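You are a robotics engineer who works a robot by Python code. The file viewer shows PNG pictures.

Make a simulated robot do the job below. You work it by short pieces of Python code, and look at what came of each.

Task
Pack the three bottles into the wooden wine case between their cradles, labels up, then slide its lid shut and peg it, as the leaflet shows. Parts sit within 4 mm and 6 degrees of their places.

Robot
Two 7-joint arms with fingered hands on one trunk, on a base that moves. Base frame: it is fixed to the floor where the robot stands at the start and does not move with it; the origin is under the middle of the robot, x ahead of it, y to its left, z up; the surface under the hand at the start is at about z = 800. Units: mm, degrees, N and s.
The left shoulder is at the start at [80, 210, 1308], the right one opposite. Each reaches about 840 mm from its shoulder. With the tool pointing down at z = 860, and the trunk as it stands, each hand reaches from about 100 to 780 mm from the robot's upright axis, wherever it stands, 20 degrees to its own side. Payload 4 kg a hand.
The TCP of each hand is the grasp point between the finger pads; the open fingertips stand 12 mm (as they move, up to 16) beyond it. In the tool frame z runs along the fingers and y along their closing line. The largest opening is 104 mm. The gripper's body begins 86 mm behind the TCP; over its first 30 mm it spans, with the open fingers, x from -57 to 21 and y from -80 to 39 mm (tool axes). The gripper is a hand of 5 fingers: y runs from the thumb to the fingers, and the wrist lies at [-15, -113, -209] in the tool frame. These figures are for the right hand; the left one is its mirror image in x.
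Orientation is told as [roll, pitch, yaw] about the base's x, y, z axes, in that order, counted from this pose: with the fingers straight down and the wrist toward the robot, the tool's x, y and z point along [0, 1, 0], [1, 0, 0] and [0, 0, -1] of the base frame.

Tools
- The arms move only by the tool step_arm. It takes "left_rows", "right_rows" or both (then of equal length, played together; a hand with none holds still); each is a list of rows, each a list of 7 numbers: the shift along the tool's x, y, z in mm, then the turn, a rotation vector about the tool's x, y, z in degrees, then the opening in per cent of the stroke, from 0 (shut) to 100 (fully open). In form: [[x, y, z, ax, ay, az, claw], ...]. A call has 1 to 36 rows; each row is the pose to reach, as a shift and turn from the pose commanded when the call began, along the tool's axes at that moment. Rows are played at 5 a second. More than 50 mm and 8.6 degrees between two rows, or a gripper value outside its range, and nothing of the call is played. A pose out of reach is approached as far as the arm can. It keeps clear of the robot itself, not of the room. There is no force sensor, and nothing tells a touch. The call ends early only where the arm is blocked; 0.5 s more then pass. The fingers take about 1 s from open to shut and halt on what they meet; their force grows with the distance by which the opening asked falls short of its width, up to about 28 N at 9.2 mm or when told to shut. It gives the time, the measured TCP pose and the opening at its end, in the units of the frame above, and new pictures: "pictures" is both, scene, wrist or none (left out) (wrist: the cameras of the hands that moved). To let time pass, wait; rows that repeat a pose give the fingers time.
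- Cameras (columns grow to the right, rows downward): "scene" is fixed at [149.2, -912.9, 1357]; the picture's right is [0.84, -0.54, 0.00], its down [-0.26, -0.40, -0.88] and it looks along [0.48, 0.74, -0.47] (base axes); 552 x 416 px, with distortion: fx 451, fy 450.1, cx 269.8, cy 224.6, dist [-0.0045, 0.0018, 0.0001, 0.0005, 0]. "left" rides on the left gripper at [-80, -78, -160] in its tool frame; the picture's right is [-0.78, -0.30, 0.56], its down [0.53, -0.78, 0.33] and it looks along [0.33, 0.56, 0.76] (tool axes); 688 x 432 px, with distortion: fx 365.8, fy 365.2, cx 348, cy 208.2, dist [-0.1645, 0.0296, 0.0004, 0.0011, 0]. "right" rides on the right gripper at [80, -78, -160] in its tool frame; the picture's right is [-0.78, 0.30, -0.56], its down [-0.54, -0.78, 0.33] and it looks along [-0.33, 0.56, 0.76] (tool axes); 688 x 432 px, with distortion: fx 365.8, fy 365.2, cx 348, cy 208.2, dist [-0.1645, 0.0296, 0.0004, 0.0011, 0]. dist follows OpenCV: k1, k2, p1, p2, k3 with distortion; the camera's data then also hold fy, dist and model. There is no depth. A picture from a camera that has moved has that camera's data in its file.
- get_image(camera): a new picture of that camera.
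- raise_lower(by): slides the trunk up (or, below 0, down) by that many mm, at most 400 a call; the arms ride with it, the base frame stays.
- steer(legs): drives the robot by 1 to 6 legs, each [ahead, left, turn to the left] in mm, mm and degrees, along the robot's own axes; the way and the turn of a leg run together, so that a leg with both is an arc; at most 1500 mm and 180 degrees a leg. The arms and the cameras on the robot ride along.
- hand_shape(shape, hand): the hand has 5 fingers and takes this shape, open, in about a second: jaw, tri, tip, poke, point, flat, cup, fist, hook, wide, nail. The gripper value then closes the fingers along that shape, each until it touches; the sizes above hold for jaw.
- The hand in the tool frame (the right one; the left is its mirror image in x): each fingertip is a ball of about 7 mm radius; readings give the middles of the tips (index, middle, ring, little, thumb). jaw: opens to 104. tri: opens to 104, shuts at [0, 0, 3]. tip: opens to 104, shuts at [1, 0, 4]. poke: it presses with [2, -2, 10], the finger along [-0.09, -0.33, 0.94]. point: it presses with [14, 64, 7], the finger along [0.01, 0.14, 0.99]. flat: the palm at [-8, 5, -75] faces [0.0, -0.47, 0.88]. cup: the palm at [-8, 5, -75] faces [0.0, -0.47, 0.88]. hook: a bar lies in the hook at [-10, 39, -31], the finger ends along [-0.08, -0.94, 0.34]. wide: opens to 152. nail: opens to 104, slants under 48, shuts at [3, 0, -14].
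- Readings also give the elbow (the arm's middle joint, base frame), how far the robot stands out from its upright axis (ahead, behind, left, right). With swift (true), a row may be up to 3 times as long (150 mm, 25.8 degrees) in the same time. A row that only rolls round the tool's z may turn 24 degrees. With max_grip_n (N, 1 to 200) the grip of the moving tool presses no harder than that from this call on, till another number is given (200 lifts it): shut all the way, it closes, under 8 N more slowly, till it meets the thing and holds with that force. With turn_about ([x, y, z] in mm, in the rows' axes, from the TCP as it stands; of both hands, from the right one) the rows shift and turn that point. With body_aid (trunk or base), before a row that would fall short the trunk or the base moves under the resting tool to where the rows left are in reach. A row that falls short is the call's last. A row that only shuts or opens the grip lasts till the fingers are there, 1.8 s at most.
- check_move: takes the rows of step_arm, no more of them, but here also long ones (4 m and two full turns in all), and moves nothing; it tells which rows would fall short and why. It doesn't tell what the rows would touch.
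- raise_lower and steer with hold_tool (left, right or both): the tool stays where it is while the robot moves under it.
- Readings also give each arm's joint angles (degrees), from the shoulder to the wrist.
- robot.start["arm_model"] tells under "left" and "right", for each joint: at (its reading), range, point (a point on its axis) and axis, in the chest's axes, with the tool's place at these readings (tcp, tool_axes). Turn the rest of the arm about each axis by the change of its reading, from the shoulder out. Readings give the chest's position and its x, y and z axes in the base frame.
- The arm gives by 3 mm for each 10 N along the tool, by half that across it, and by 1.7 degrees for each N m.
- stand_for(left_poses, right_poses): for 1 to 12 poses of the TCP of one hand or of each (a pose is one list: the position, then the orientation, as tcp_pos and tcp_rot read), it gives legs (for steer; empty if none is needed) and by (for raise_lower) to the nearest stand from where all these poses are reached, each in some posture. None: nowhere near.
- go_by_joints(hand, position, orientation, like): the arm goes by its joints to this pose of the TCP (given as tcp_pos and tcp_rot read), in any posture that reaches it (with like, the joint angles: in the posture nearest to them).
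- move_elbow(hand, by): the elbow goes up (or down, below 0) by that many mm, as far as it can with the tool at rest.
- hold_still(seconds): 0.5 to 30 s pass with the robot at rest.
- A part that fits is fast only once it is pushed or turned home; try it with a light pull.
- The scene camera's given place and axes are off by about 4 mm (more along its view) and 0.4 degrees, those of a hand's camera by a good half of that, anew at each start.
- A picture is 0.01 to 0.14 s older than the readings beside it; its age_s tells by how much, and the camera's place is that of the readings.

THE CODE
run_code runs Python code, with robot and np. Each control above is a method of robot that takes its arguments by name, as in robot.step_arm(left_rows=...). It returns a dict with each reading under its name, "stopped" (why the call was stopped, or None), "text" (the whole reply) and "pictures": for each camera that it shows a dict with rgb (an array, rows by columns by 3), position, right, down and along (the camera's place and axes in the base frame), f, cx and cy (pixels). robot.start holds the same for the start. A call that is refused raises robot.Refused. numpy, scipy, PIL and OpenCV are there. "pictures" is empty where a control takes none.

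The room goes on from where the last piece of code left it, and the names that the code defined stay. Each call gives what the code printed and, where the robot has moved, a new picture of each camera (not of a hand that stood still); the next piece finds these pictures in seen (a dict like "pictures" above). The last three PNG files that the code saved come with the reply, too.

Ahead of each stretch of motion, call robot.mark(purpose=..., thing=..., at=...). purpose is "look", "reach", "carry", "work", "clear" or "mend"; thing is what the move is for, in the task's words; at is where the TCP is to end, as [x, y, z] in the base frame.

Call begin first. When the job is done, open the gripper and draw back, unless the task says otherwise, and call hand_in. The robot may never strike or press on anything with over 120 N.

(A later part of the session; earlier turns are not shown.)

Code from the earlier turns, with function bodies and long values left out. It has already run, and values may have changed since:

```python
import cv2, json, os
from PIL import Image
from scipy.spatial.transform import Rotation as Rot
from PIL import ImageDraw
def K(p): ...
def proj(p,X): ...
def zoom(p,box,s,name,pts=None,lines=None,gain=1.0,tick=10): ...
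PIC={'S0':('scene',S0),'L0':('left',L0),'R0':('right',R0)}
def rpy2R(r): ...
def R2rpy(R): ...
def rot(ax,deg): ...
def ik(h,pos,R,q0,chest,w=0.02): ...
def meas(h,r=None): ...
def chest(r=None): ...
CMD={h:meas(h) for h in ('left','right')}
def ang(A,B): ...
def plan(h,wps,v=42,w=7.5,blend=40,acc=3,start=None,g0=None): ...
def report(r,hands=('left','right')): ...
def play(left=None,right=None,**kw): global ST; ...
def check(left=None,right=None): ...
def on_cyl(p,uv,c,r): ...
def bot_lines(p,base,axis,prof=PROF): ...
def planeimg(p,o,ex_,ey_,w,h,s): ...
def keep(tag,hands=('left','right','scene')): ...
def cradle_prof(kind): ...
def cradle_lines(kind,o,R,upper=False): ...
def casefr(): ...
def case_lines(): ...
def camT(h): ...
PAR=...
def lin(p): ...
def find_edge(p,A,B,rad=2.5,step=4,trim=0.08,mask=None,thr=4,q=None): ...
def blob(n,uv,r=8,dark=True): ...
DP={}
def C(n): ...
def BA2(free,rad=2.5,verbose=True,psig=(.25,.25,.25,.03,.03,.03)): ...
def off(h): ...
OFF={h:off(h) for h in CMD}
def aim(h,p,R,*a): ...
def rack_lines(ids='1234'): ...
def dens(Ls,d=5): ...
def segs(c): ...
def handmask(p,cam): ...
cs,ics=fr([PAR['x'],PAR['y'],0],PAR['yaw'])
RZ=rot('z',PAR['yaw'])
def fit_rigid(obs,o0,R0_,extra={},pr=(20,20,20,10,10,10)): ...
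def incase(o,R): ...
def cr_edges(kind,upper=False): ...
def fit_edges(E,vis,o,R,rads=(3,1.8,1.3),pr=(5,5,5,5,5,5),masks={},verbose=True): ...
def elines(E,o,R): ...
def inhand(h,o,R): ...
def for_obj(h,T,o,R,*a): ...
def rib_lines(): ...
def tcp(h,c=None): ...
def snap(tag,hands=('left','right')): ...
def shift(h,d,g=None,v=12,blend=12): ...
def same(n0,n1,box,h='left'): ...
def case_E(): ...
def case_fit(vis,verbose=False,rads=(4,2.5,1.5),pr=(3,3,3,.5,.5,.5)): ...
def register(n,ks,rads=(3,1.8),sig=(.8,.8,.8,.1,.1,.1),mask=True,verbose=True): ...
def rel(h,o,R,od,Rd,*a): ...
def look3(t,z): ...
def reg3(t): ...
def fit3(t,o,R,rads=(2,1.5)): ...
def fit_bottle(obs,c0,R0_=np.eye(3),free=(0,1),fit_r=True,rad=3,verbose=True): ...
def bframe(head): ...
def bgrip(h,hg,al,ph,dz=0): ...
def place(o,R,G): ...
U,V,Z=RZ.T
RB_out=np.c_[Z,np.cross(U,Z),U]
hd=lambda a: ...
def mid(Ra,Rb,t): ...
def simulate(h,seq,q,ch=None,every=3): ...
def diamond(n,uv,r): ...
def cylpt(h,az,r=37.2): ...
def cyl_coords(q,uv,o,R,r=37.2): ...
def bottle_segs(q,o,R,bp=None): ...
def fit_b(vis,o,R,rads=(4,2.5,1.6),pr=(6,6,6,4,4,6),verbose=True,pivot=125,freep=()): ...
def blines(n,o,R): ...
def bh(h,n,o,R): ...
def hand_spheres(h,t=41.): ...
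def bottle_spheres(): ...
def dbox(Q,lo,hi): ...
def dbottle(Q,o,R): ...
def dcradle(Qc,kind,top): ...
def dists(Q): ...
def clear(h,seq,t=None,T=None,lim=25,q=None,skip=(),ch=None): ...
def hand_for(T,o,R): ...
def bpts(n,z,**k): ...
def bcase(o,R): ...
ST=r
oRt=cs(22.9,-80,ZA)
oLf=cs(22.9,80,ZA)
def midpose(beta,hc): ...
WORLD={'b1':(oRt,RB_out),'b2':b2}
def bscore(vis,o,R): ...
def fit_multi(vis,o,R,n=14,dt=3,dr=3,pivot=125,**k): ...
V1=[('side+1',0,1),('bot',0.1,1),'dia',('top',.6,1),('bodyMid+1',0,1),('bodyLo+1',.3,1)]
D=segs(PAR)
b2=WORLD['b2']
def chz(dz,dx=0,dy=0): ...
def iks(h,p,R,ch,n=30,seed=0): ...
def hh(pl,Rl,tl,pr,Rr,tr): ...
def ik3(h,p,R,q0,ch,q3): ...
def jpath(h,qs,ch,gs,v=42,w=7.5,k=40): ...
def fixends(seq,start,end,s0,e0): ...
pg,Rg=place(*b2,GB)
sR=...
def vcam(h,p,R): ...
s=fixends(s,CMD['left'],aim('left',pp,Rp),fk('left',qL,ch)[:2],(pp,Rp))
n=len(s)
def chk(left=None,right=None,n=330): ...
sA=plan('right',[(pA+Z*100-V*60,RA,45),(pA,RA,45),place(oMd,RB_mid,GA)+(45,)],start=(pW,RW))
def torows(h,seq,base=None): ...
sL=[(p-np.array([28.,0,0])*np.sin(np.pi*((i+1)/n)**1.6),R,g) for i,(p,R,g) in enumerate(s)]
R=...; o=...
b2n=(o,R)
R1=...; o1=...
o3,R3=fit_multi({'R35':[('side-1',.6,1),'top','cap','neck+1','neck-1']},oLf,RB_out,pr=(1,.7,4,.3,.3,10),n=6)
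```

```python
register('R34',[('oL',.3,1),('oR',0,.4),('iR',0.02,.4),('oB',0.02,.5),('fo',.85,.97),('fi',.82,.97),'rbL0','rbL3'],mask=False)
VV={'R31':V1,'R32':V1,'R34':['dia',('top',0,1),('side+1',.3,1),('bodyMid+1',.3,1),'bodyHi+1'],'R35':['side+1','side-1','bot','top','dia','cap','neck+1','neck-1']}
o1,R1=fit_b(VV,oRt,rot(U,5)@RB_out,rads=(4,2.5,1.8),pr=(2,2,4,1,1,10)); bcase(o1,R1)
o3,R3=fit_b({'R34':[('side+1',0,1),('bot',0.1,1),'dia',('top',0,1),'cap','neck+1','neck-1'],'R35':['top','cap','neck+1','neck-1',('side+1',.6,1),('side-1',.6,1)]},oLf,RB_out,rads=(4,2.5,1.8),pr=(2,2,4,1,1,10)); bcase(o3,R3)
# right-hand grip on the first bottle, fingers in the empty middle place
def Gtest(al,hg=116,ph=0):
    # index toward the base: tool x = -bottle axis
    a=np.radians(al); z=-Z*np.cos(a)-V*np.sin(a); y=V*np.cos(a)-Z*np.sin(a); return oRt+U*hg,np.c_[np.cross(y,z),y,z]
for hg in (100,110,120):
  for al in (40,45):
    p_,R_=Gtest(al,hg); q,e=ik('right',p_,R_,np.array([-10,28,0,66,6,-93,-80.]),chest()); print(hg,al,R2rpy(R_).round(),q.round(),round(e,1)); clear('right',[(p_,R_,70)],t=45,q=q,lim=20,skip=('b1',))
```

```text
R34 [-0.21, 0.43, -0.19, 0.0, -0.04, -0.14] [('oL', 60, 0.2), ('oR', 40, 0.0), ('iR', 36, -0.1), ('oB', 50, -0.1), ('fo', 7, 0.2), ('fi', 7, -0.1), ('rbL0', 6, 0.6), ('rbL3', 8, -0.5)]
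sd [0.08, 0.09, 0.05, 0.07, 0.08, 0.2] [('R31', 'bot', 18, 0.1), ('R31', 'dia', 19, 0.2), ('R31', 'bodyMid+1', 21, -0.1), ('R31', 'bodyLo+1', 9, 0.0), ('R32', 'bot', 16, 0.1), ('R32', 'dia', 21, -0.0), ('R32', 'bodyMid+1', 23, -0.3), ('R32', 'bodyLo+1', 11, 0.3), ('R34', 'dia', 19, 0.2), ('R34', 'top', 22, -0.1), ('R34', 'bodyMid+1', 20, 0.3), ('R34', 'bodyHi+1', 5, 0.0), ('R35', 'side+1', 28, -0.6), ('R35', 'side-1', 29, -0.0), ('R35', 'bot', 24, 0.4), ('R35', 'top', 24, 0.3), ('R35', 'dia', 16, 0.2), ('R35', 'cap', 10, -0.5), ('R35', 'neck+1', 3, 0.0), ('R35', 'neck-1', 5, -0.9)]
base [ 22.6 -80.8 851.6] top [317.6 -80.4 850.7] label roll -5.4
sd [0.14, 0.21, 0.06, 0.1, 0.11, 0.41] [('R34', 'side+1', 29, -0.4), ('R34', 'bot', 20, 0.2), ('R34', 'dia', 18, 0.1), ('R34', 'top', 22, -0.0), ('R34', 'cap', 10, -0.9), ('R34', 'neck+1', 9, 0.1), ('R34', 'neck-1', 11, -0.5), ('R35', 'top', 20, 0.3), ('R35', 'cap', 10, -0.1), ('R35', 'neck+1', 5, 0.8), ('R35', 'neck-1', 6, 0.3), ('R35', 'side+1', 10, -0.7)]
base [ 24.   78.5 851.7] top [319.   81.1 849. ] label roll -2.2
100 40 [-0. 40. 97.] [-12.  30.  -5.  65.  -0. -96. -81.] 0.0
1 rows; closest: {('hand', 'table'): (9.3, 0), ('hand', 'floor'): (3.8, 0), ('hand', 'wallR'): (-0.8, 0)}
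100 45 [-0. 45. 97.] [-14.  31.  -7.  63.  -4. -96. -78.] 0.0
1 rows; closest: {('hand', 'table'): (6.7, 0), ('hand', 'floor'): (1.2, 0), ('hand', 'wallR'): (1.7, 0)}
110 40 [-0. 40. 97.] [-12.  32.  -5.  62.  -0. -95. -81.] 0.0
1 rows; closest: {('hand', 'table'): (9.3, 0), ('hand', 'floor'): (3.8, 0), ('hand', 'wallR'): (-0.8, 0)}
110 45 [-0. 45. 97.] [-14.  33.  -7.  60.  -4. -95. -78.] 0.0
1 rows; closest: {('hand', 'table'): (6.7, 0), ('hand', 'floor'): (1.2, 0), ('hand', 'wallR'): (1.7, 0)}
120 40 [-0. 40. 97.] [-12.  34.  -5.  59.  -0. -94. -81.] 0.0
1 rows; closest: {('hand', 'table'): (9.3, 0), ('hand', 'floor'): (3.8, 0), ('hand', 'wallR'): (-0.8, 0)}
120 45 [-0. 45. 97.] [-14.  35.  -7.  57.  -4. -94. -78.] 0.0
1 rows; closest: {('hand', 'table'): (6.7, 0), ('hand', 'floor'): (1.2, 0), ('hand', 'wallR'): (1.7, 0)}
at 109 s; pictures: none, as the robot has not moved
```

```python
WORLD['b1']=(o1,R1); WORLD['b3']=(o3,R3); WORLD['b2']=b2n
c1=cs(22.6+104,-80.7,851.4)
def Gfix(al,dz=-4):
    a=np.radians(al); z=-Z*np.cos(a)-V*np.sin(a); y=V*np.cos(a)-Z*np.sin(a); return c1+dz*z,np.c_[np.cross(y,z),y,z]
pf,Rf=Gfix(42); zf=Rf[:,2]
OFF['right']=off('right'); print(OFF['right'][0])
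qR=np.array(ST['right_joint angles'])
sF=plan('right',[aim('right',pf-zf*60+Z*105-V*60,mid(CMD['right'][1],Rf,.8),72),aim('right',pf-zf*55+Z*12,Rf,75,30)],blend=30)
clear('right',sF,q=qR,lim=30); simulate('right',sF,qR,every=4); chk(right=sF)
s2=plan('right',[aim('right',pf,Rf,73,14)],v=14,blend=8,start=sF[-1][:2],g0=75); clear('right',s2,lim=15)
clear('right',[Gfix(47.5)+(72,)],lim=15)
print(min(hh(*CMD['left'],60,*x[:2],46)[0] for x in sF+s2))
```

```text
[-1.5  1.9  1.3]
15 rows; closest: {('hand', 'b1'): (26.9, 13), ('hand', 'b3'): (24.3, 14)}
0 [ 716. -281. 1058.] [ 39.  37. -27.  95.  41. -88. -25.] 0.0 elb [ 371. -343. 1057.] wr [ 599. -354. 1252.]
4 [ 694. -241. 1035.] [ 34.  43. -36.  91.  41. -97. -36.] 0.0 elb [ 400. -349. 1076.] wr [ 632. -292. 1259.]
8 [ 671. -200. 1011.] [  26.   48.  -47.   86.   40. -105.  -46.] 0.0 elb [ 434. -338. 1096.] wr [ 654. -202. 1248.]
12 [ 658. -148.  937.] [  15.   47.  -57.   75.   36. -101.  -53.] 0.0 elb [ 450. -303. 1096.] wr [ 662. -104. 1171.]
14 [ 656. -130.  906.] [ 10.  47. -60.  68.  35. -98. -55.] 0.0 elb [ 454. -286. 1095.] wr [ 662.  -73. 1137.]
15 rows: every row is in reach right 
6 rows; closest: {('hand', 'b1'): (-0.1, 4), ('hand', 'wallR'): (-0.4, 5), ('hand', 'table'): (9.7, 5), ('hand', 'floor'): (4.2, 5)}
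1 rows; closest: {('hand', 'table'): (8.3, 0), ('hand', 'floor'): (2.8, 0), ('hand', 'wallR'): (5.3, 0), ('hand', 'b1'): (0.6, 0)}
138.7
at 109 s; pictures: scene
```

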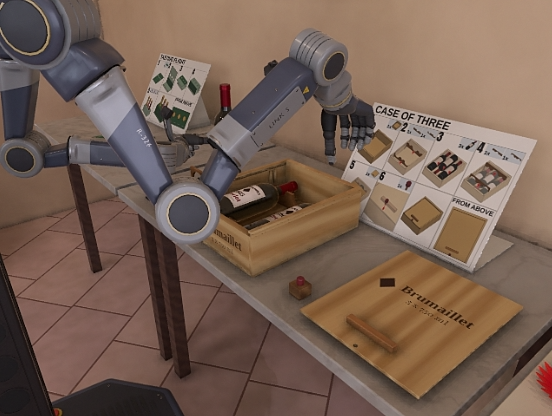

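```python
pf,Rf=Gfix(44,-5.5); zf=Rf[:,2]
sF=plan('right',[aim('right',pf-zf*55+Z*105-V*60,mid(CMD['right'][1],Rf,.8),72),aim('right',pf-zf*42+Z*4,Rf,76,30)],blend=30)
clear('right',sF,q=qR,lim=30)
robot.mark(purpose='mend',thing='first bottle (turn its label upright)',at=pf.round(0).tolist())
play(right=sF); snap('36',('right',))
zoom(C('R36'),(0,0,688,432),2,'a.png',gain=1.3,tick=20,lines=[np.array(D[k]) for k in ['oL','oR','oB','iL','iR','fi','fo']]+blines('R36',o1,R1))
```

```text
15 rows; closest: {('hand', 'b1'): (14.8, 13), ('hand', 'wallR'): (28.9, 13), ('hand', 'b3'): (21.3, 14)}
t 112.0 stopped None
right [ 655.1 -134.4  887.5] [-0.1 43.9 97.6] w 79.1 err [-1.4  1.8 -0.8] [-0.05, 0.21, 0.21] q [  9.9  45.5 -61.2  66.8  33.  -96.2 -54.4] elb [452.3, -280.4, 1092.0]
at 112 s; pictures: scene, right, a.png
```

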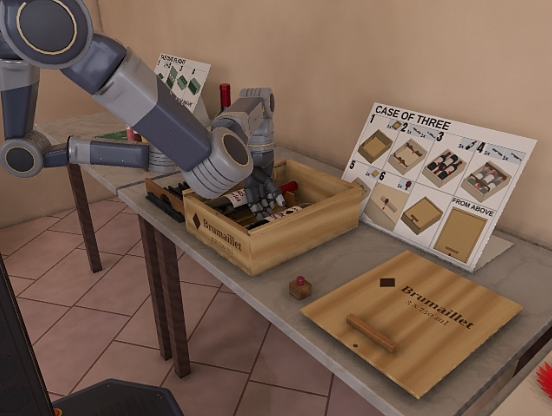

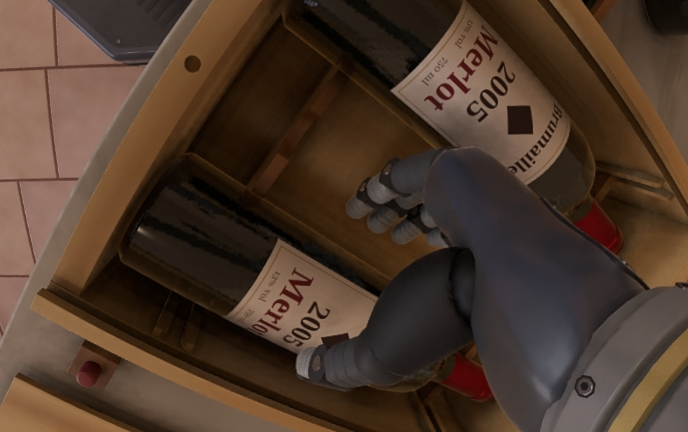

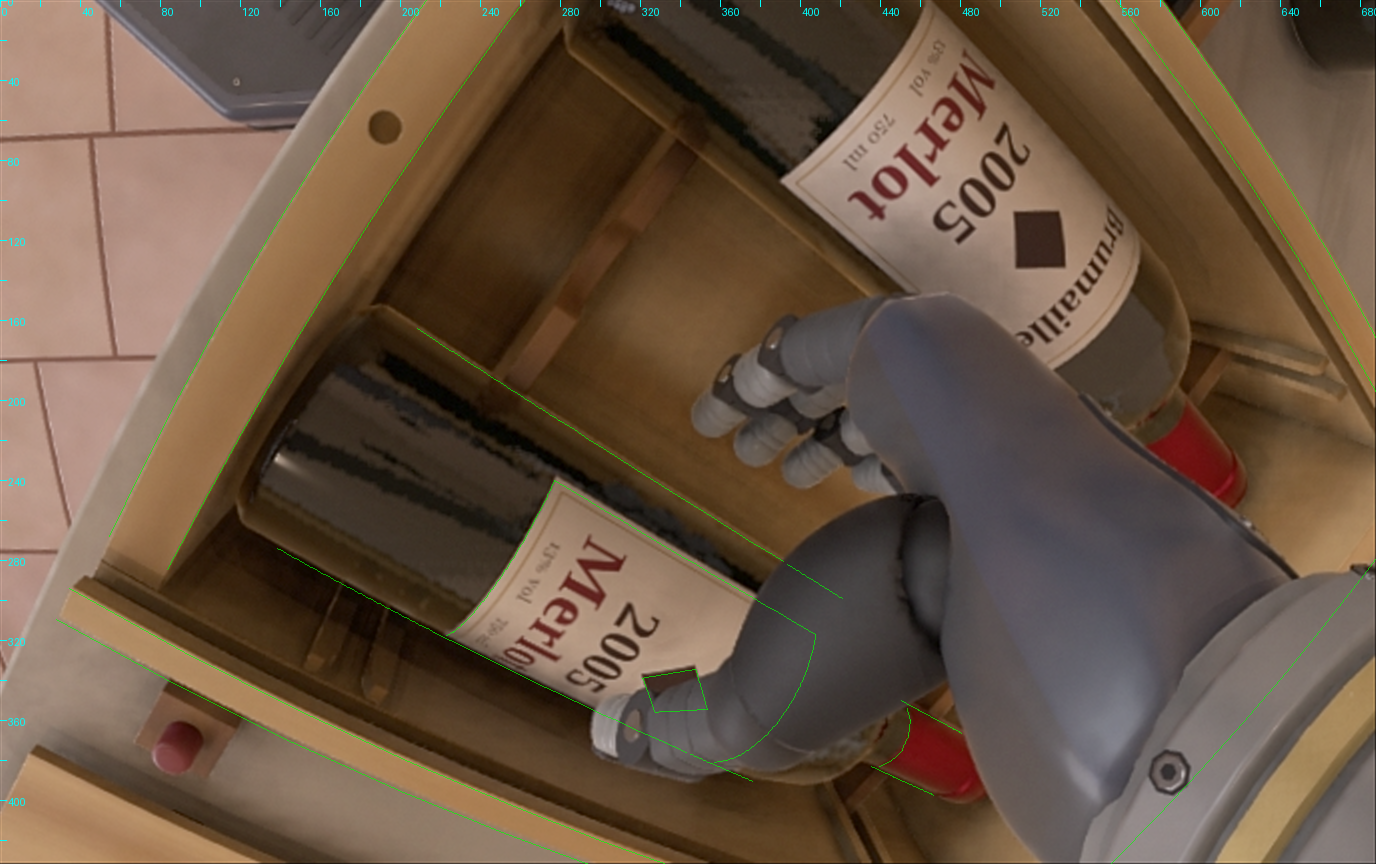

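```python
register('R36',[('oR',0,.45),('iR',0.02,.45),('oL',.45,.8),('fo',.3,.95),('fi',.3,.95)],mask=False)
print(DP['R36'],tcp('right',PIC['R36'][1])[0],meas('right')[0])
OFF['right']=(np.array([-1.4,1.8,.3]),off('right')[1])
s2=plan('right',[aim('right',pf,Rf,75,14)],v=14,blend=8)
play(right=s2)
p0,R0=CMD['right']
play(right=[(p0,R0,0)]*2,max_grip_n=18)
print(ST['right_fingertips']); snap('37',('right',))
oa,Ra=fit_b({'R37':[('side+1',0,.4),('side-1',0,.5),'bot','bodyLo+1','bodyLo-1']},o1,R1,rads=(3,1.8),pr=(.7,.7,1,.2,.2,10)); bcase(oa,Ra); bh('right','R37',oa,Ra)
zoom(C('R37'),(0,0,688,432),2,'a.png',gain=1.3,tick=20,lines=[np.array(D[k]) for k in ['oL','oR','oB','iL','iR','fi','fo']]+blines('R37',oa,Ra))
```

```text
R36 [0.16, 0.62, -0.35, 0.07, 0.05, -0.09] [('oR', 60, 0.1), ('iR', 60, -0.1), ('oL', 33, 0.0), ('fo', 46, 0.1), ('fi', 60, -0.1)]
[ 0.2  0.6 -0.3  0.1  0.1 -0.1] [ 653.6 -131.5  887.8] [ 655.1 -134.4  887.5]
t 113.4 stopped None
right [ 658.6 -165.3  856. ] [-0.2 43.9 97.4] w 79.2 err [-1.5 -0.3  0.9] [0.05, 0.06, 0.22] q [ 14.2  42.7 -62.5  64.3  31.  -91.3 -58.7] elb [435.9, -296.2, 1081.4]
t 115.5 stopped None
right [ 658.8 -165.   856.1] [-0.2 43.8 97.5] w 60.5 err [-1.3  0.   1. ] [0.15, 0.08, 0.32] q [ 14.2  42.7 -62.4  64.3  31.1 -91.2 -58.9] elb [437.1, -298.2, 1083.7]
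[[5.8, 39.1, 3.2], [-10.5, 39.1, 4.3], [-27.2, 39.2, 0.6], [-41.6, 34.4, -11.7], [0.0, -39.4, 2.5]]
sd [0.48, 0.34, 0.21, 0.14, 0.18, 0.47] [('R37', 'side-1', 24, 0.0), ('R37', 'bot', 27, -0.0), ('R37', 'bodyLo+1', 26, -0.1), ('R37', 'bodyLo-1', 23, -0.1)]
base [ 23.4 -81.  851.1] top [318.4 -80.2 849.8] label roll -6.7
R37 h at tcp 103.8 axis y,z [0.1 6.9] dir y,z deg [0.2 0.3] label deg 50.5
at 116 s; pictures: scene, right, a.png
```

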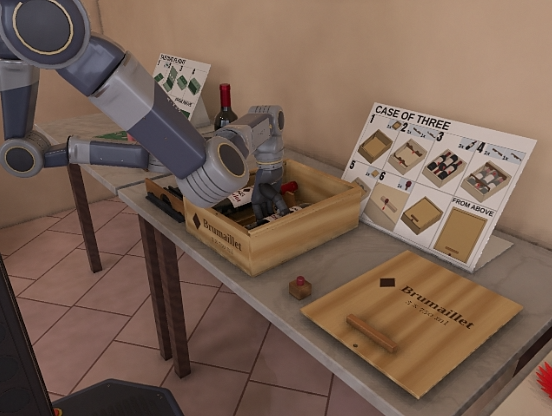

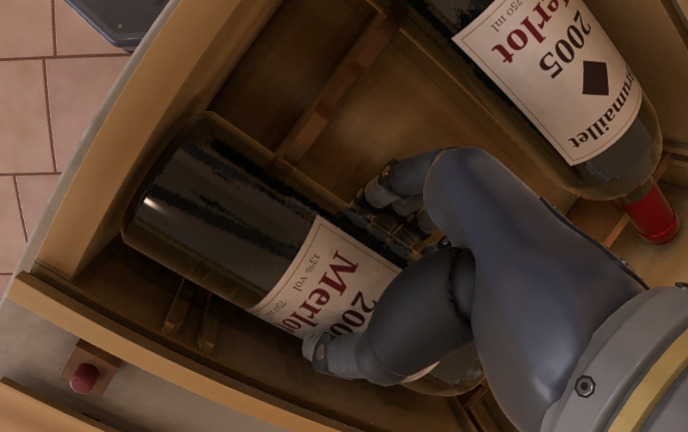

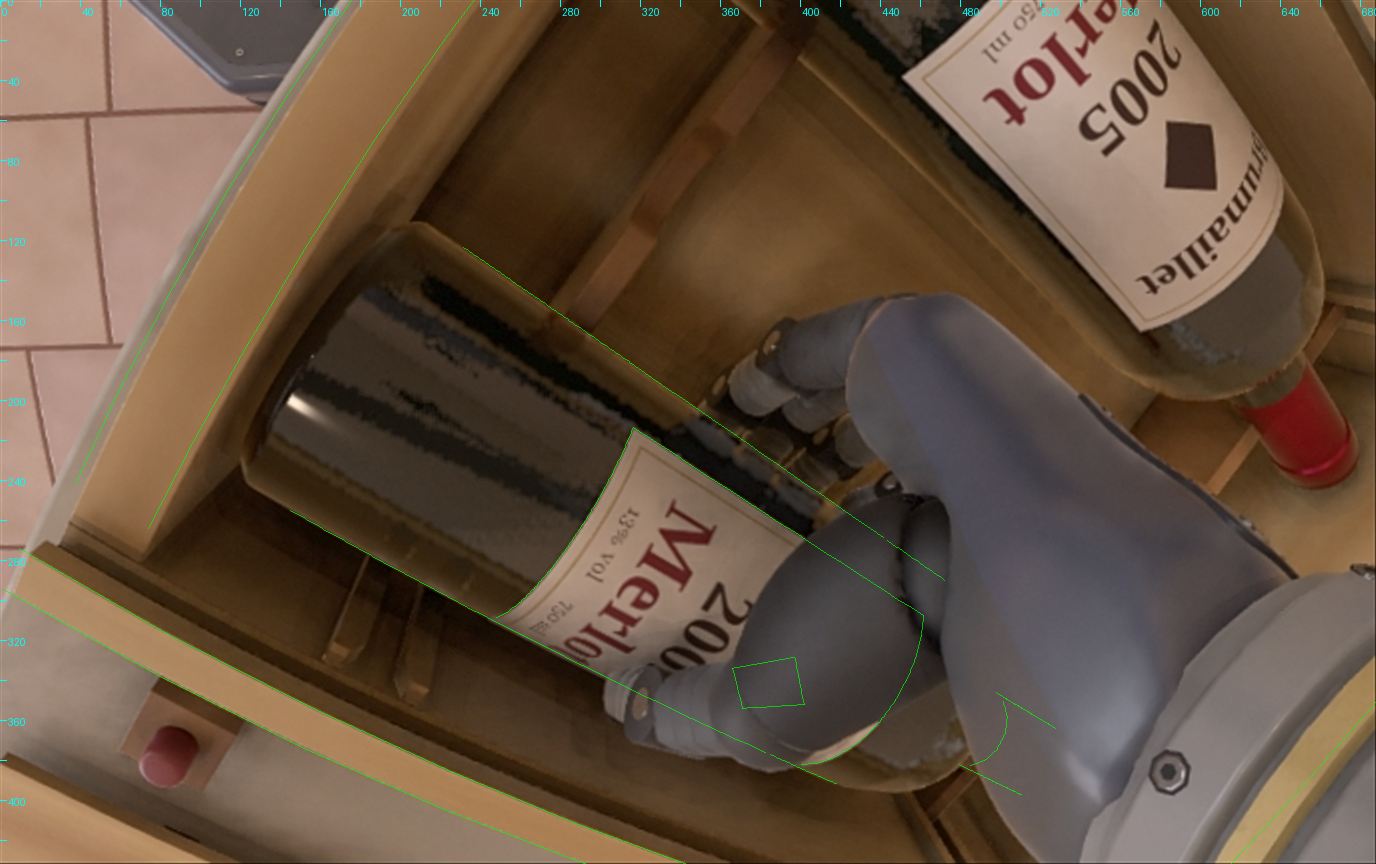

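```python
p0,R0=CMD['right']; c=c1-np.array([-1.3,0,.5])
s=[(c+rot(U,-a)@(p0-c)+Z*dz,rot(U,-a)@R0,0) for a,dz in ((1.2,.3),(3.1,.5),(5.0,.4),(6.2,0))]
play(right=s); snap('38',('right',))
register('R38',[('oR',0,.35),('iR',0.02,.35),('fo',.4,.95),('fi',.4,.95)],rads=(5,2.5,1.8),mask=False)
oa,Ra=fit_b({'R38':[('side-1',0,.5),'bot','bodyLo+1','bodyLo-1']},o1,RB_out,rads=(4,2.5,1.8),pr=(.7,.7,1,.2,.2,10)); bcase(oa,Ra); bh('right','R38',oa,Ra)
zoom(C('R38'),(0,0,688,432),2,'a.png',gain=1.3,tick=20,lines=[np.array(D[k]) for k in ['oL','oR','oB','iL','iR','fi','fo']]+blines('R38',oa,Ra))
```

```text
t 120.4 stopped None
right [ 658.3 -162.1  855.7] [-0.5 49.6 97.3] w 60.3 err [-1.8  2.5  0.9] [0.57, -0.04, 0.34] q [ 10.8  43.7 -64.3  62.2  27.9 -92.7 -55.4] elb [444.9, -288.0, 1083.8]
R38 [1.43, -0.03, -0.95, -0.02, 0.11, -0.04] [('oR', 60, 0.0), ('iR', 60, -0.0), ('fo', 34, 0.3), ('fi', 53, -0.2)]
sd [0.47, 0.34, 0.21, 0.14, 0.18, 0.47] [('R38', 'side-1', 24, -0.0), ('R38', 'bot', 26, -0.0), ('R38', 'bodyLo+1', 26, -0.2), ('R38', 'bodyLo-1', 21, 0.1)]
base [ 22.3 -78.5 852.5] top [317.3 -80.  852.1] label roll -1.0
R38 h at tcp 103.0 axis y,z [0.2 5.4] dir y,z deg [0.  0.6] label deg 50.8
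at 121 s; pictures: scene, right, a.png
```

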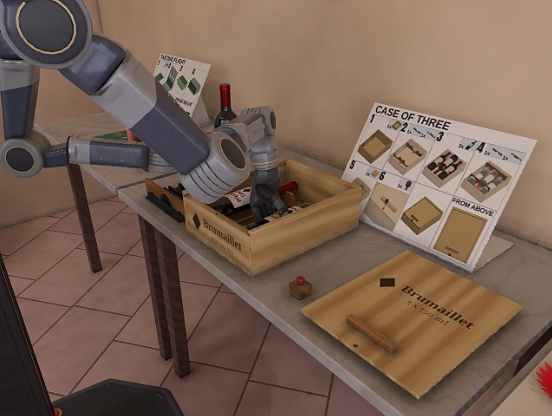

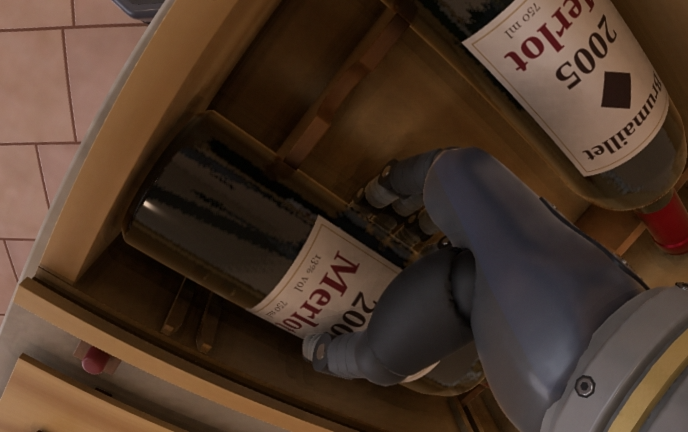

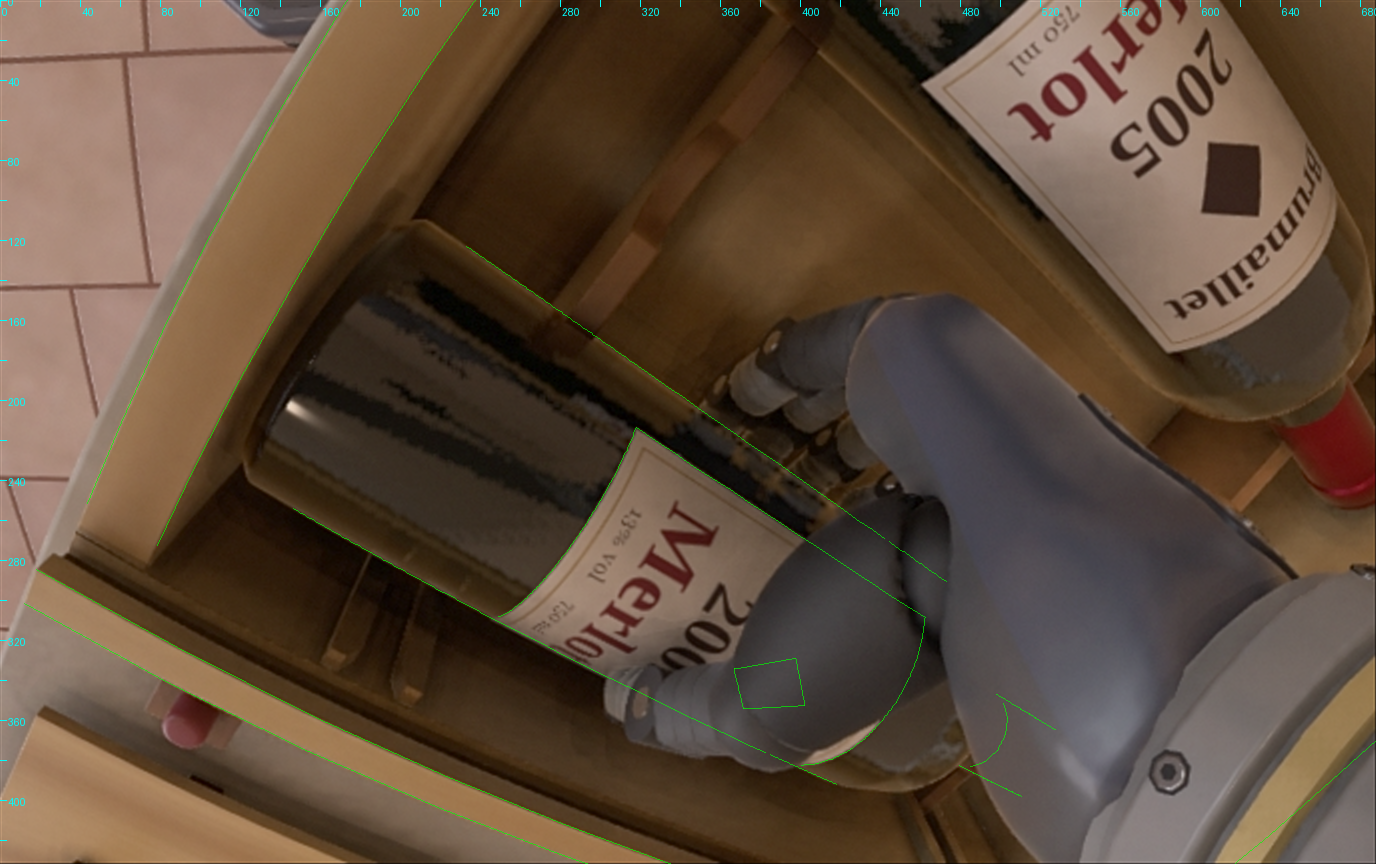

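```python
m=handmask(PIC['R38'][1],'right'); print(m.shape,m.dtype,m.mean())
GB=bgrip('left',121,2,6); om,Rm=midpose(23,16); pB,RBh=place(om,Rm,GB)
def visible(vc,P,obst):
    uv=proj(vc,P); out=[]
    for (u,v),p in zip(uv,P):
        if not(5<u<683 and 5<v<427): out.append('out'); continue
        if m[int(v),int(u)]==(m[300,500]): out.append('own'); continue
        d=p-vc['position']; L=np.linalg.norm(d); d/=L; w=obst[:,:3]-vc['position']; t=np.clip(w@d,0,L); dd=np.linalg.norm(w-np.outer(t,d),axis=1)-obst[:,3]
        out.append('hid' if dd.min()<0 else (int(u),int(v)))
    return out
A=hand_spheres('left',41); obst=np.c_[A[:,:3]@RBh.T+pB,A[:,3]]
P=np.array([om+Rm[:,0]*37,om+Rm[:,0]*37+Rm[:,2]*40,om+Rm[:,1]*37*np.sign(Rm[:,1]@-V),om+Rm[:,0]*37+Rm[:,2]*160,om+Rm[:,2]*240,om+Rm[:,2]*295,cs(277,-40,853)])
qR=np.array(ST['right_joint angles'])
for u,v,z,rpy in ((150,-160,1000,(0,0,97)),(200,-160,1000,(0,0,97)),(170,-170,1000,(0,-10,80)),(150,-170,1000,(0,-10,60)),(130,-150,1010,(0,-10,60)),(130,-150,1010,(0,-20,70)),(160,-150,1010,(0,-20,85))):
    p_,R_=cs(u,v,z),rpy2R(rpy); q,e=ik('right',p_,R_,qR,chz(-50))
    print(u,v,z,rpy,visible(vcam('right',p_,R_),P,obst),q.round(),round(e,1),hh(pB+Z*80,RBh,41,p_,R_,35)[0])
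```

```text
(432, 688) bool 0.3165374677002584
150 -160 1000 (0, 0, 97) ['own', 'own', 'own', (378, 147), (299, 89), (259, 35), 'own'] [  31.   56.  -32.   63.   69. -112.  -81.] 0.0 52.9
200 -160 1000 (0, 0, 97) ['own', 'own', 'own', (335, 114), (250, 53), 'out', 'own'] [  24.   64.  -31.   46.   67. -107.  -87.] 0.0 43.4
170 -170 1000 (0, -10, 80) ['own', 'own', 'own', (298, 123), (204, 82), (151, 34), 'own'] [  34.   52.  -27.   64.   71. -103.  -73.] 0.0 65.2
150 -170 1000 (0, -10, 60) ['hid', 'hid', 'own', (259, 106), (152, 90), (81, 56), (313, 197)] [ 41.  41. -28.  84.  64. -96. -54.] 0.0 74.5
130 -150 1010 (0, -10, 60) ['hid', 'hid', 'own', (278, 134), (177, 123), (111, 94), 'own'] [ 41.  38. -28.  91.  64. -98. -50.] 0.0 67.4
130 -150 1010 (0, -20, 70) ['own', 'own', 'own', (286, 171), (194, 146), (139, 106), 'own'] [  42.   39.  -25.   83.   75. -100.  -63.] 0.0 70.9
160 -150 1010 (0, -20, 85) ['own', 'own', 'own', (295, 180), (206, 139), (158, 90), 'own'] [  34.   50.  -23.   62.   79. -106.  -77.] 0.0 57.3
at 121 s; pictures: none, as the robot has not moved
```

```python
p0,R0=CMD['right']; zt=R0[:,2]; p1=p0-V*1.6-Z*.6
pW,RW=cs(150,-175,1050),rpy2R((0,-10,60))
s0=[(p1,R0,0),(p1,R0,0)]
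s1=[(p1,R0,70),(p1,R0,70)]
s2=plan('right',[(p1-zt*8+Z*.5,R0,76,10),(p1-zt*42+Z*6,R0,77,20),(p1-zt*55+Z*80,mid(R0,RW,.12),70,35),(pW,RW,50)],v=35,blend=20,start=(p1,R0),g0=70)
clear('right',s1+s2,lim=15,q=qR); chk(right=s0+s1+s2)
robot.mark(purpose='clear',thing='first bottle',at=pW.round(0).tolist())
play(right=s0+s1+s2); snap('39',('right',))
register('R39',[('oL',.3,1),('iL',.3,.95),('oB',0.02,.5),'fo','fi'],rads=(4,2.5,1.8))
zoom(C('R39'),(0,0,688,432),2,'a.png',gain=1.3,tick=20,lines=[np.array(D[k]) for k in ['oL','oR','oB','iL','iR','fi','fo']]+blines('R39',o1,RB_out)+blines('R39',o3,R3))
```

```text
17 rows; closest: {('hand', 'table'): (7.9, 0), ('hand', 'floor'): (2.4, 0), ('hand', 'wallR'): (5.2, 1), ('hand', 'b1'): (-2.3, 1)}
19 rows: every row is in reach right 
t 127.4 stopped None
right [ 693.2 -257.9 1050.4] [ -0.1 -10.2  59.9] w 51.2 err [-1.5 -0.4  0.4] [0.12, -0.19, -0.12] q [ 39.9  40.9 -25.4  84.   63.1 -97.6 -55. ] elb [383.3, -353.1, 1072.6]
R39 [0.31, -0.52, -0.17, 0.02, -0.01, -0.11] [('oL', 44, 0.7), ('iL', 20, -0.7), ('oB', 19, -0.1), ('fo', 59, -0.3), ('fi', 58, 0.4)]
at 127 s; pictures: scene, right, a.png
```

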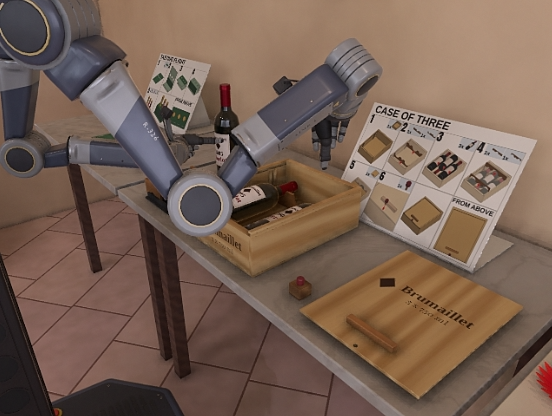

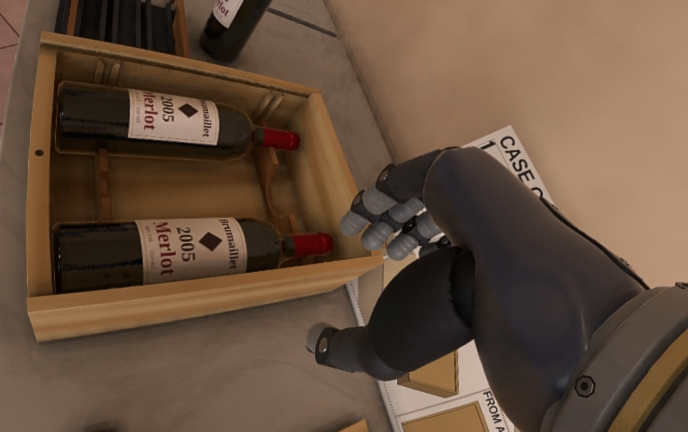

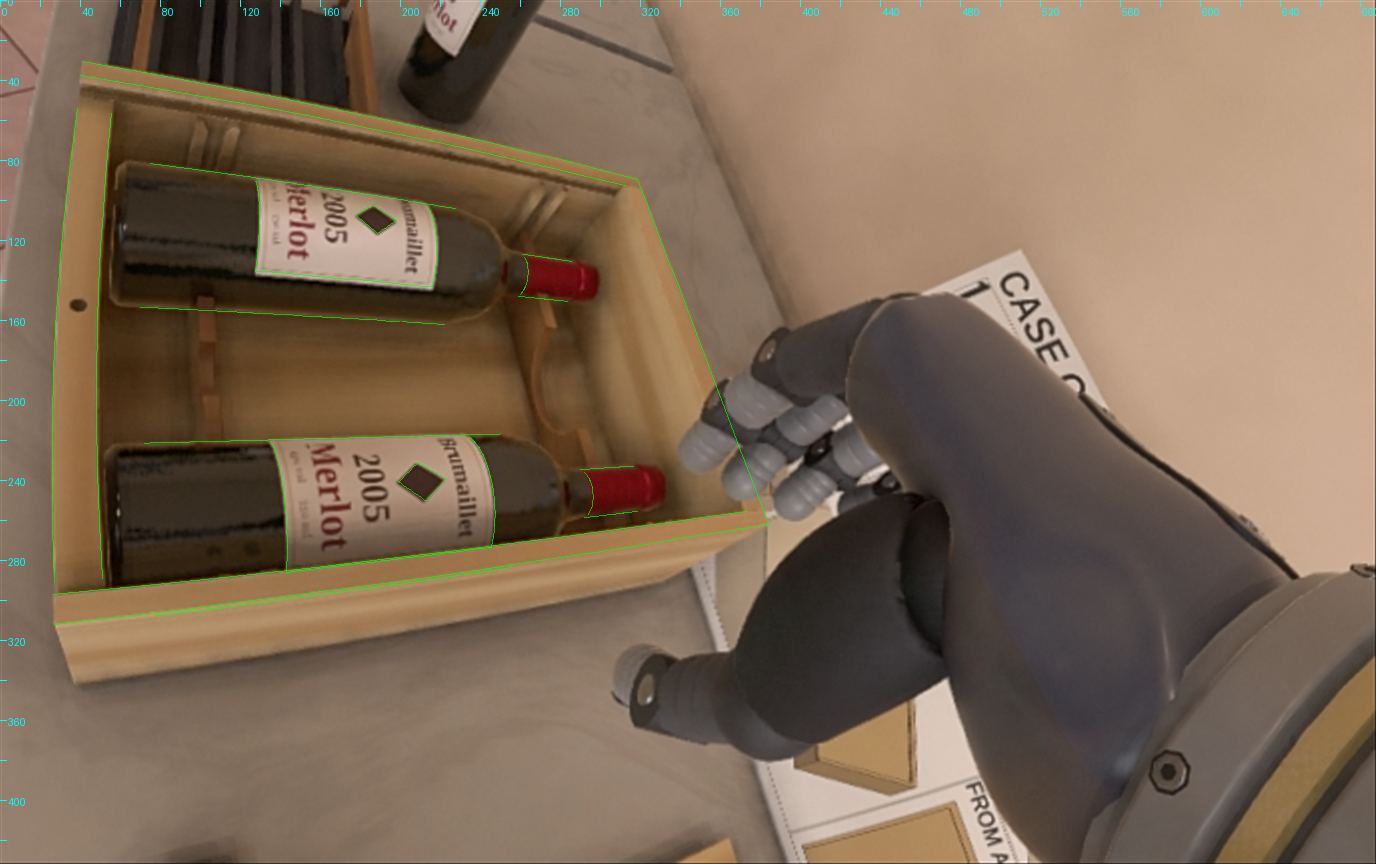

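```python
o1,R1=fit_b({'R39':['dia','top','bot','cap','neck+1','neck-1']},o1,RB_out,rads=(3,1.8),pr=(.4,.4,3,.15,.15,10)); bcase(o1,R1)
o3,R3=fit_b({'R39':['dia','top','bot','cap','neck+1','neck-1']},oLf,R3,rads=(3,1.8),pr=(.4,.4,3,.15,.15,10)); bcase(o3,R3)
WORLD['b1']=(o1,R1); WORLD['b3']=(o3,R3)
b2=(np.array([740.4,234.0,802.8]),rot('z',11.9+180)); WORLD['b2']=b2
GB=bgrip('left',121,2,6); pg,Rg=place(*b2,GB); ax=Rg[:,2]
OFF['left']=off('left'); print(OFF['left'][0])
qL=np.array(ST['left_joint angles'])
s=plan('left',[aim('left',pg-ax*32+Z*6,rot(ax,-3)@Rg,100,20),aim('left',pg,Rg,92,14)],v=20,blend=12)
simulate('left',s,qL,every=1); clear('left',s,q=qL,lim=25); chk(left=s)
```

```text
sd [0.31, 0.19, 0.17, 0.08, 0.11, 0.39] [('R39', 'dia', 14, 0.1), ('R39', 'top', 21, 0.2), ('R39', 'bot', 22, -0.0), ('R39', 'cap', 9, -0.2), ('R39', 'neck+1', 3, 0.3), ('R39', 'neck-1', 5, -0.6)]
base [ 21.4 -80.6 852.9] top [316.4 -80.1 849.5] label roll -0.8
sd [0.33, 0.27, 0.17, 0.11, 0.11, 0.52] [('R39', 'dia', 10, 0.0), ('R39', 'top', 20, 0.2), ('R39', 'bot', 20, -0.1), ('R39', 'cap', 10, -0.2), ('R39', 'neck+1', 4, 0.7), ('R39', 'neck-1', 5, -0.3)]
base [ 24.   79.2 851.8] top [319.   82.8 850.1] label roll -5.6
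[ 0.1 -0.3  0.4]
0 [679. 225. 952.] [ -15.   -3.   -9.   82.  -83.  -70. -169.] 0.0 elb [ 221.  202. 1010.] wr [493.  78. 976.]
1 [695. 227. 942.] [ -15.    1.   -9.   76.  -86.  -69. -168.] 0.0 elb [ 237.  198. 1008.] wr [509.  79. 959.]
2 [710. 229. 933.] [ -14.    4.   -8.   70.  -89.  -69. -166.] 0.0 elb [ 253.  193. 1008.] wr [524.  81. 945.]
3 [723. 231. 929.] [ -13.    6.   -8.   66.  -90.  -68. -165.] 0.0 elb [ 265.  190. 1008.] wr [537.  83. 938.]
4 [735. 233. 925.] [ -13.    9.   -8.   63.  -91.  -67. -165.] 0.0 elb [ 277.  188. 1009.] wr [549.  85. 932.]
5 [740. 234. 923.] [ -13.   10.   -8.   61.  -92.  -67. -164.] 0.0 elb [ 282.  186. 1009.] wr [554.  86. 929.]
6 rows; closest: {('hand', 'wallL'): (8.5, 5), ('arm', 'wallL'): (9.9, 5), ('hand', 'wallF'): (21.6, 3), ('hand', 'b2'): (10.4, 5), ('arm', 'wallF'): (23.1, 3), ('hand', 'c4'): (22.6, 5)}
6 rows: every row is in reach left
at 127 s; pictures: scene
```

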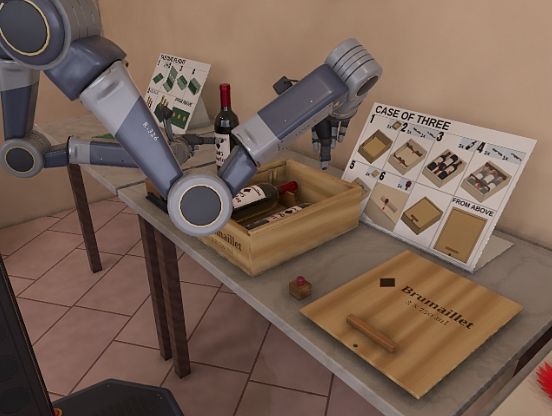

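```python
register('R37',[('oR',0,.35),('iR',0.02,.35),('fo',.4,.95),('fi',.4,.95),('oL',.5,.7)],rads=(5,2.5,1.8),mask=False)
VB={'R34':[('side+1',0,1),('bot',0.1,1),'dia',('top',0,1),'cap','neck+1','neck-1'],
    'R36':['dia','bot',('side-1',0,.5),'side+1','bodyLo-1'],'R37':['dia','side-1','top','bodyMid-1'],'R38':['dia','side-1','top','bodyMid-1'],
    'R39':['dia','top','bot','cap','neck+1','neck-1','side+1','side-1']}
o3,R3=fit_b(VB,oLf,rot(U,2)@RB_out,rads=(4,2.5,1.8),pr=(2,2,4,1,1,10)); bcase(o3,R3)
for n_ in VB:
    oo,RR=fit_b({n_:VB[n_]},cs(23.5,80,851.3),rot(U,2)@RB_out,rads=(4,2.5,1.8),pr=(.3,.3,4,.05,.05,10),verbose=False); print(n_,end=' '); bcase(oo,RR)
Is=[zoom(C(n_),b,s_,None,gain=1.3,lines=blines(n_,o3,R3)) for n_,b,s_ in (('R36',(380,0,620,200),3),('R39',(110,70,230,170),6))]
I=Image.new('RGB',(1440,600)); I.paste(Is[0],(0,0)); I.paste(Is[1],(720,0)); I.save('a.png')
```

```text
R37 [-10.62, 0.01, 10.93, 1.13, 0.11, 0.55] [('oR', 59, 1.1), ('iR', 60, -0.9), ('fo', 19, -1.0), ('fi', 42, 0.7)]
sd [0.06, 0.08, 0.05, 0.05, 0.07, 0.16] [('R34', 'side+1', 29, -0.1), ('R34', 'bot', 20, 0.0), ('R34', 'dia', 18, 0.1), ('R34', 'top', 22, 0.2), ('R34', 'neck+1', 10, 0.3), ('R34', 'neck-1', 12, -0.8), ('R36', 'dia', 24, 0.1), ('R36', 'bot', 25, -0.0), ('R36', 'side+1', 19, -0.3), ('R37', 'dia', 4, -0.6), ('R37', 'top', 2, -0.2), ('R38', 'dia', 29, 0.3), ('R38', 'top', 26, 0.2), ('R38', 'bodyMid-1', 24, 0.9), ('R39', 'dia', 10, 0.1), ('R39', 'top', 18, -0.2), ('R39', 'bot', 18, -0.1), ('R39', 'cap', 10, -1.3), ('R39', 'neck+1', 4, 0.9), ('R39', 'neck-1', 5, -0.4), ('R39', 'side+1', 15, -1.3)]
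base [ 24.7  79.3 850.3] top [319.7  79.8 852.8] label roll -2.8
R34 base [ 23.8  79.6 850.2] top [318.8  80.8 848.6] label roll -2.0
R36 base [ 24.5  78.9 850.4] top [319.5  79.2 850.2] label roll -1.0
R37 base [ 25.4  79.8 851.2] top [320.4  79.8 851.3] label roll -0.9
R38 base [ 23.7  79.  852.4] top [318.7  79.  852.6] label roll -3.4
R39 base [ 24.2  80.4 851.1] top [319.2  82.  850.8] label roll -6.4
at 127 s; pictures: a.png
```

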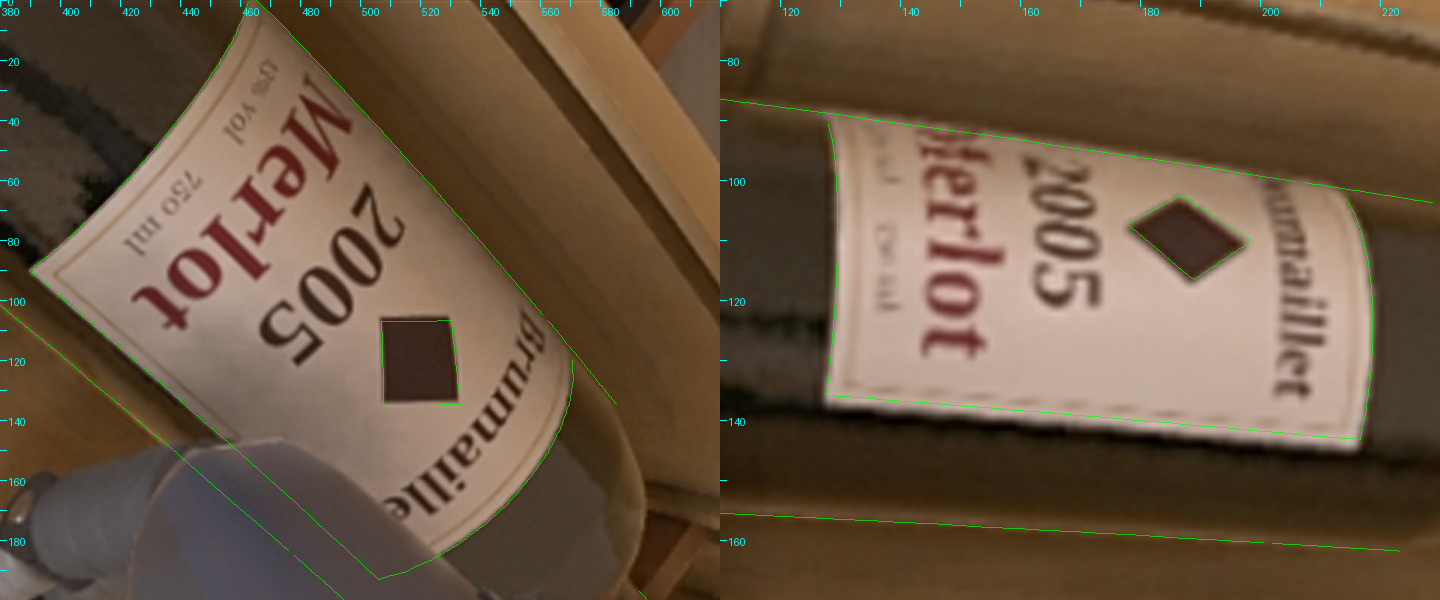

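```python
DP['R37']=np.array([1.4,0.3,-1.2,0,0.1,0.]); register('R37',[('oR',0,.35),('iR',0.02,.35),('fo',.4,.95),('fi',.4,.95)],rads=(2.5,1.8),mask=False)
from scipy.ndimage import map_coordinates
import matplotlib; matplotlib.use('Agg'); import matplotlib.pyplot as plt
def across(n,o,R,h0,h1):
    q=C(n); c=R.T@(q['position']-o); az0=np.arctan2(c[1],c[0]); e=R@np.array([-np.sin(az0),np.cos(az0),0]); xs=np.arange(-50,50,.25); g=PIC[n][1]['rgb'].astype(float).mean(2); Dd=np.hypot(c[0],c[1]); f=R@np.array([np.cos(az0),np.sin(az0),0]); out=[]
    for h in np.linspace(h0,h1,9):
        dep=np.sqrt(np.maximum(37**2-xs**2,0)); P=o+R[:,2]*h+np.outer(xs,e)+np.outer(dep,f); uv=proj(q,P); out.append(map_coordinates(g,[uv[:,1],uv[:,0]],order=1,cval=np.nan))
    return xs,np.nanmean(out,0),np.degrees(az0)
fig,axs=plt.subplots(5,1,figsize=(13,13))
for a,n_ in zip(axs,('R34','R36','R37','R38','R39')):
    oo=cs(24,79.7,851.3)
    for h0,h1 in ((125,129),(66,70),(170,184),(20,40)):
        xs,pr,az0=across(n_,oo,RB_out,h0,h1); a.plot(xs,pr,label=str(h0))
    for az in (-57.3,0,57.3):
        if abs(az-az0)<85: a.axvline(37*np.sin(np.radians(az-az0)),c='k',lw=.6)
    a.axvline(-36.8,c='r',lw=.6); a.axvline(36.8,c='r',lw=.6); a.set_title(n_+' az0 %.1f'%az0); a.legend(); a.set_xticks(np.arange(-50,51,5)); a.grid(alpha=.3)
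plt.tight_layout(); plt.savefig('a.png',dpi=90); print(RB_out[:,1]@V)
```

```text
R37 [0.8, 0.45, -0.11, 0.03, -0.06, 0.04] [('oR', 60, 0.2), ('iR', 60, -0.2), ('fo', 19, -0.0)]
Traceback (most recent call last):
  File "code105", line 3, in <module>
    import matplotlib; matplotlib.use('Agg'); import matplotlib.pyplot as plt
    ^^^^^^^^^^^^^^^^^
ModuleNotFoundError: No module named 'matplotlib'
at 127 s; pictures: none, as the robot has not moved
```

```python
def across(n,o,R,h0,h1):
    q=C(n); c=R.T@(q['position']-o); az0=np.arctan2(c[1],c[0]); e=R@np.array([-np.sin(az0),np.cos(az0),0]); xs=np.arange(-50,50,.25); g=PIC[n][1]['rgb'].astype(float).mean(2); f=R@np.array([np.cos(az0),np.sin(az0),0]); out=[]; Dd=np.hypot(c[0],c[1])
    for h in np.linspace(h0,h1,9):
        P=o+R[:,2]*h+np.outer(xs,e); uv=proj(q,P); out.append(map_coordinates(g,[uv[:,1],uv[:,0]],order=1,cval=0))
    return xs,np.mean(out,0),np.degrees(az0),Dd
def strip(n,o,R,s=7,h0=-5,h1=200):
    q=C(n); c=R.T@(q['position']-o); az0=np.arctan2(c[1],c[0]); Dd=np.hypot(c[0],c[1]); e=R@np.array([-np.sin(az0),np.cos(az0),0])
    hs=np.arange(h0,h1,3/s*1.0); xs=np.arange(-50,50,1/s); P=o+hs[:,None,None]*R[:,2]+xs[None,:,None]*e; uv=proj(q,P.reshape(-1,3)).reshape(len(hs),len(xs),2).astype(np.float32)
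    im=cv2.remap((255*(PIC[n][1]['rgb']/255.)**(1/1.6)).astype(np.uint8),uv[...,0],uv[...,1],cv2.INTER_CUBIC); I=Image.fromarray(im); d=ImageDraw.Draw(I,'RGBA')
    X=lambda a:(37*np.sin(a)*Dd/(Dd-37*np.cos(a))+50)*s
    for az in (-57.3,0,57.3):
        a=np.radians(az)-az0
        if abs(a)<1.4: 
            for y in range(0,len(hs),16): d.line([(X(a),y),(X(a),y+6)],fill=(0,255,0,255))
    for sg in (1,-1):
        x=X(sg*np.arccos(37/Dd))
        for y in range(0,len(hs),16): d.line([(x,y),(x,y+6)],fill=(255,0,0,255))
    d.text((5,5),n+' az0 %.0f'%np.degrees(az0),fill=(0,255,255,255)); return I
oo=cs(24,79.7,851.3); Is=[strip(n_,oo,RB_out,h0=-20,h1=230) for n_ in ('R34','R36','R38','R39')]
W,H=Is[0].size; I=Image.new('RGB',(2*W,2*H))
for i,x in enumerate(Is): I.paste(x,((i%2)*W,(i//2)*H))
I.save('a.png'); print(RB_out[:,1]@V)
```

```text
-1.0000000000000004
at 127 s; pictures: a.png
```

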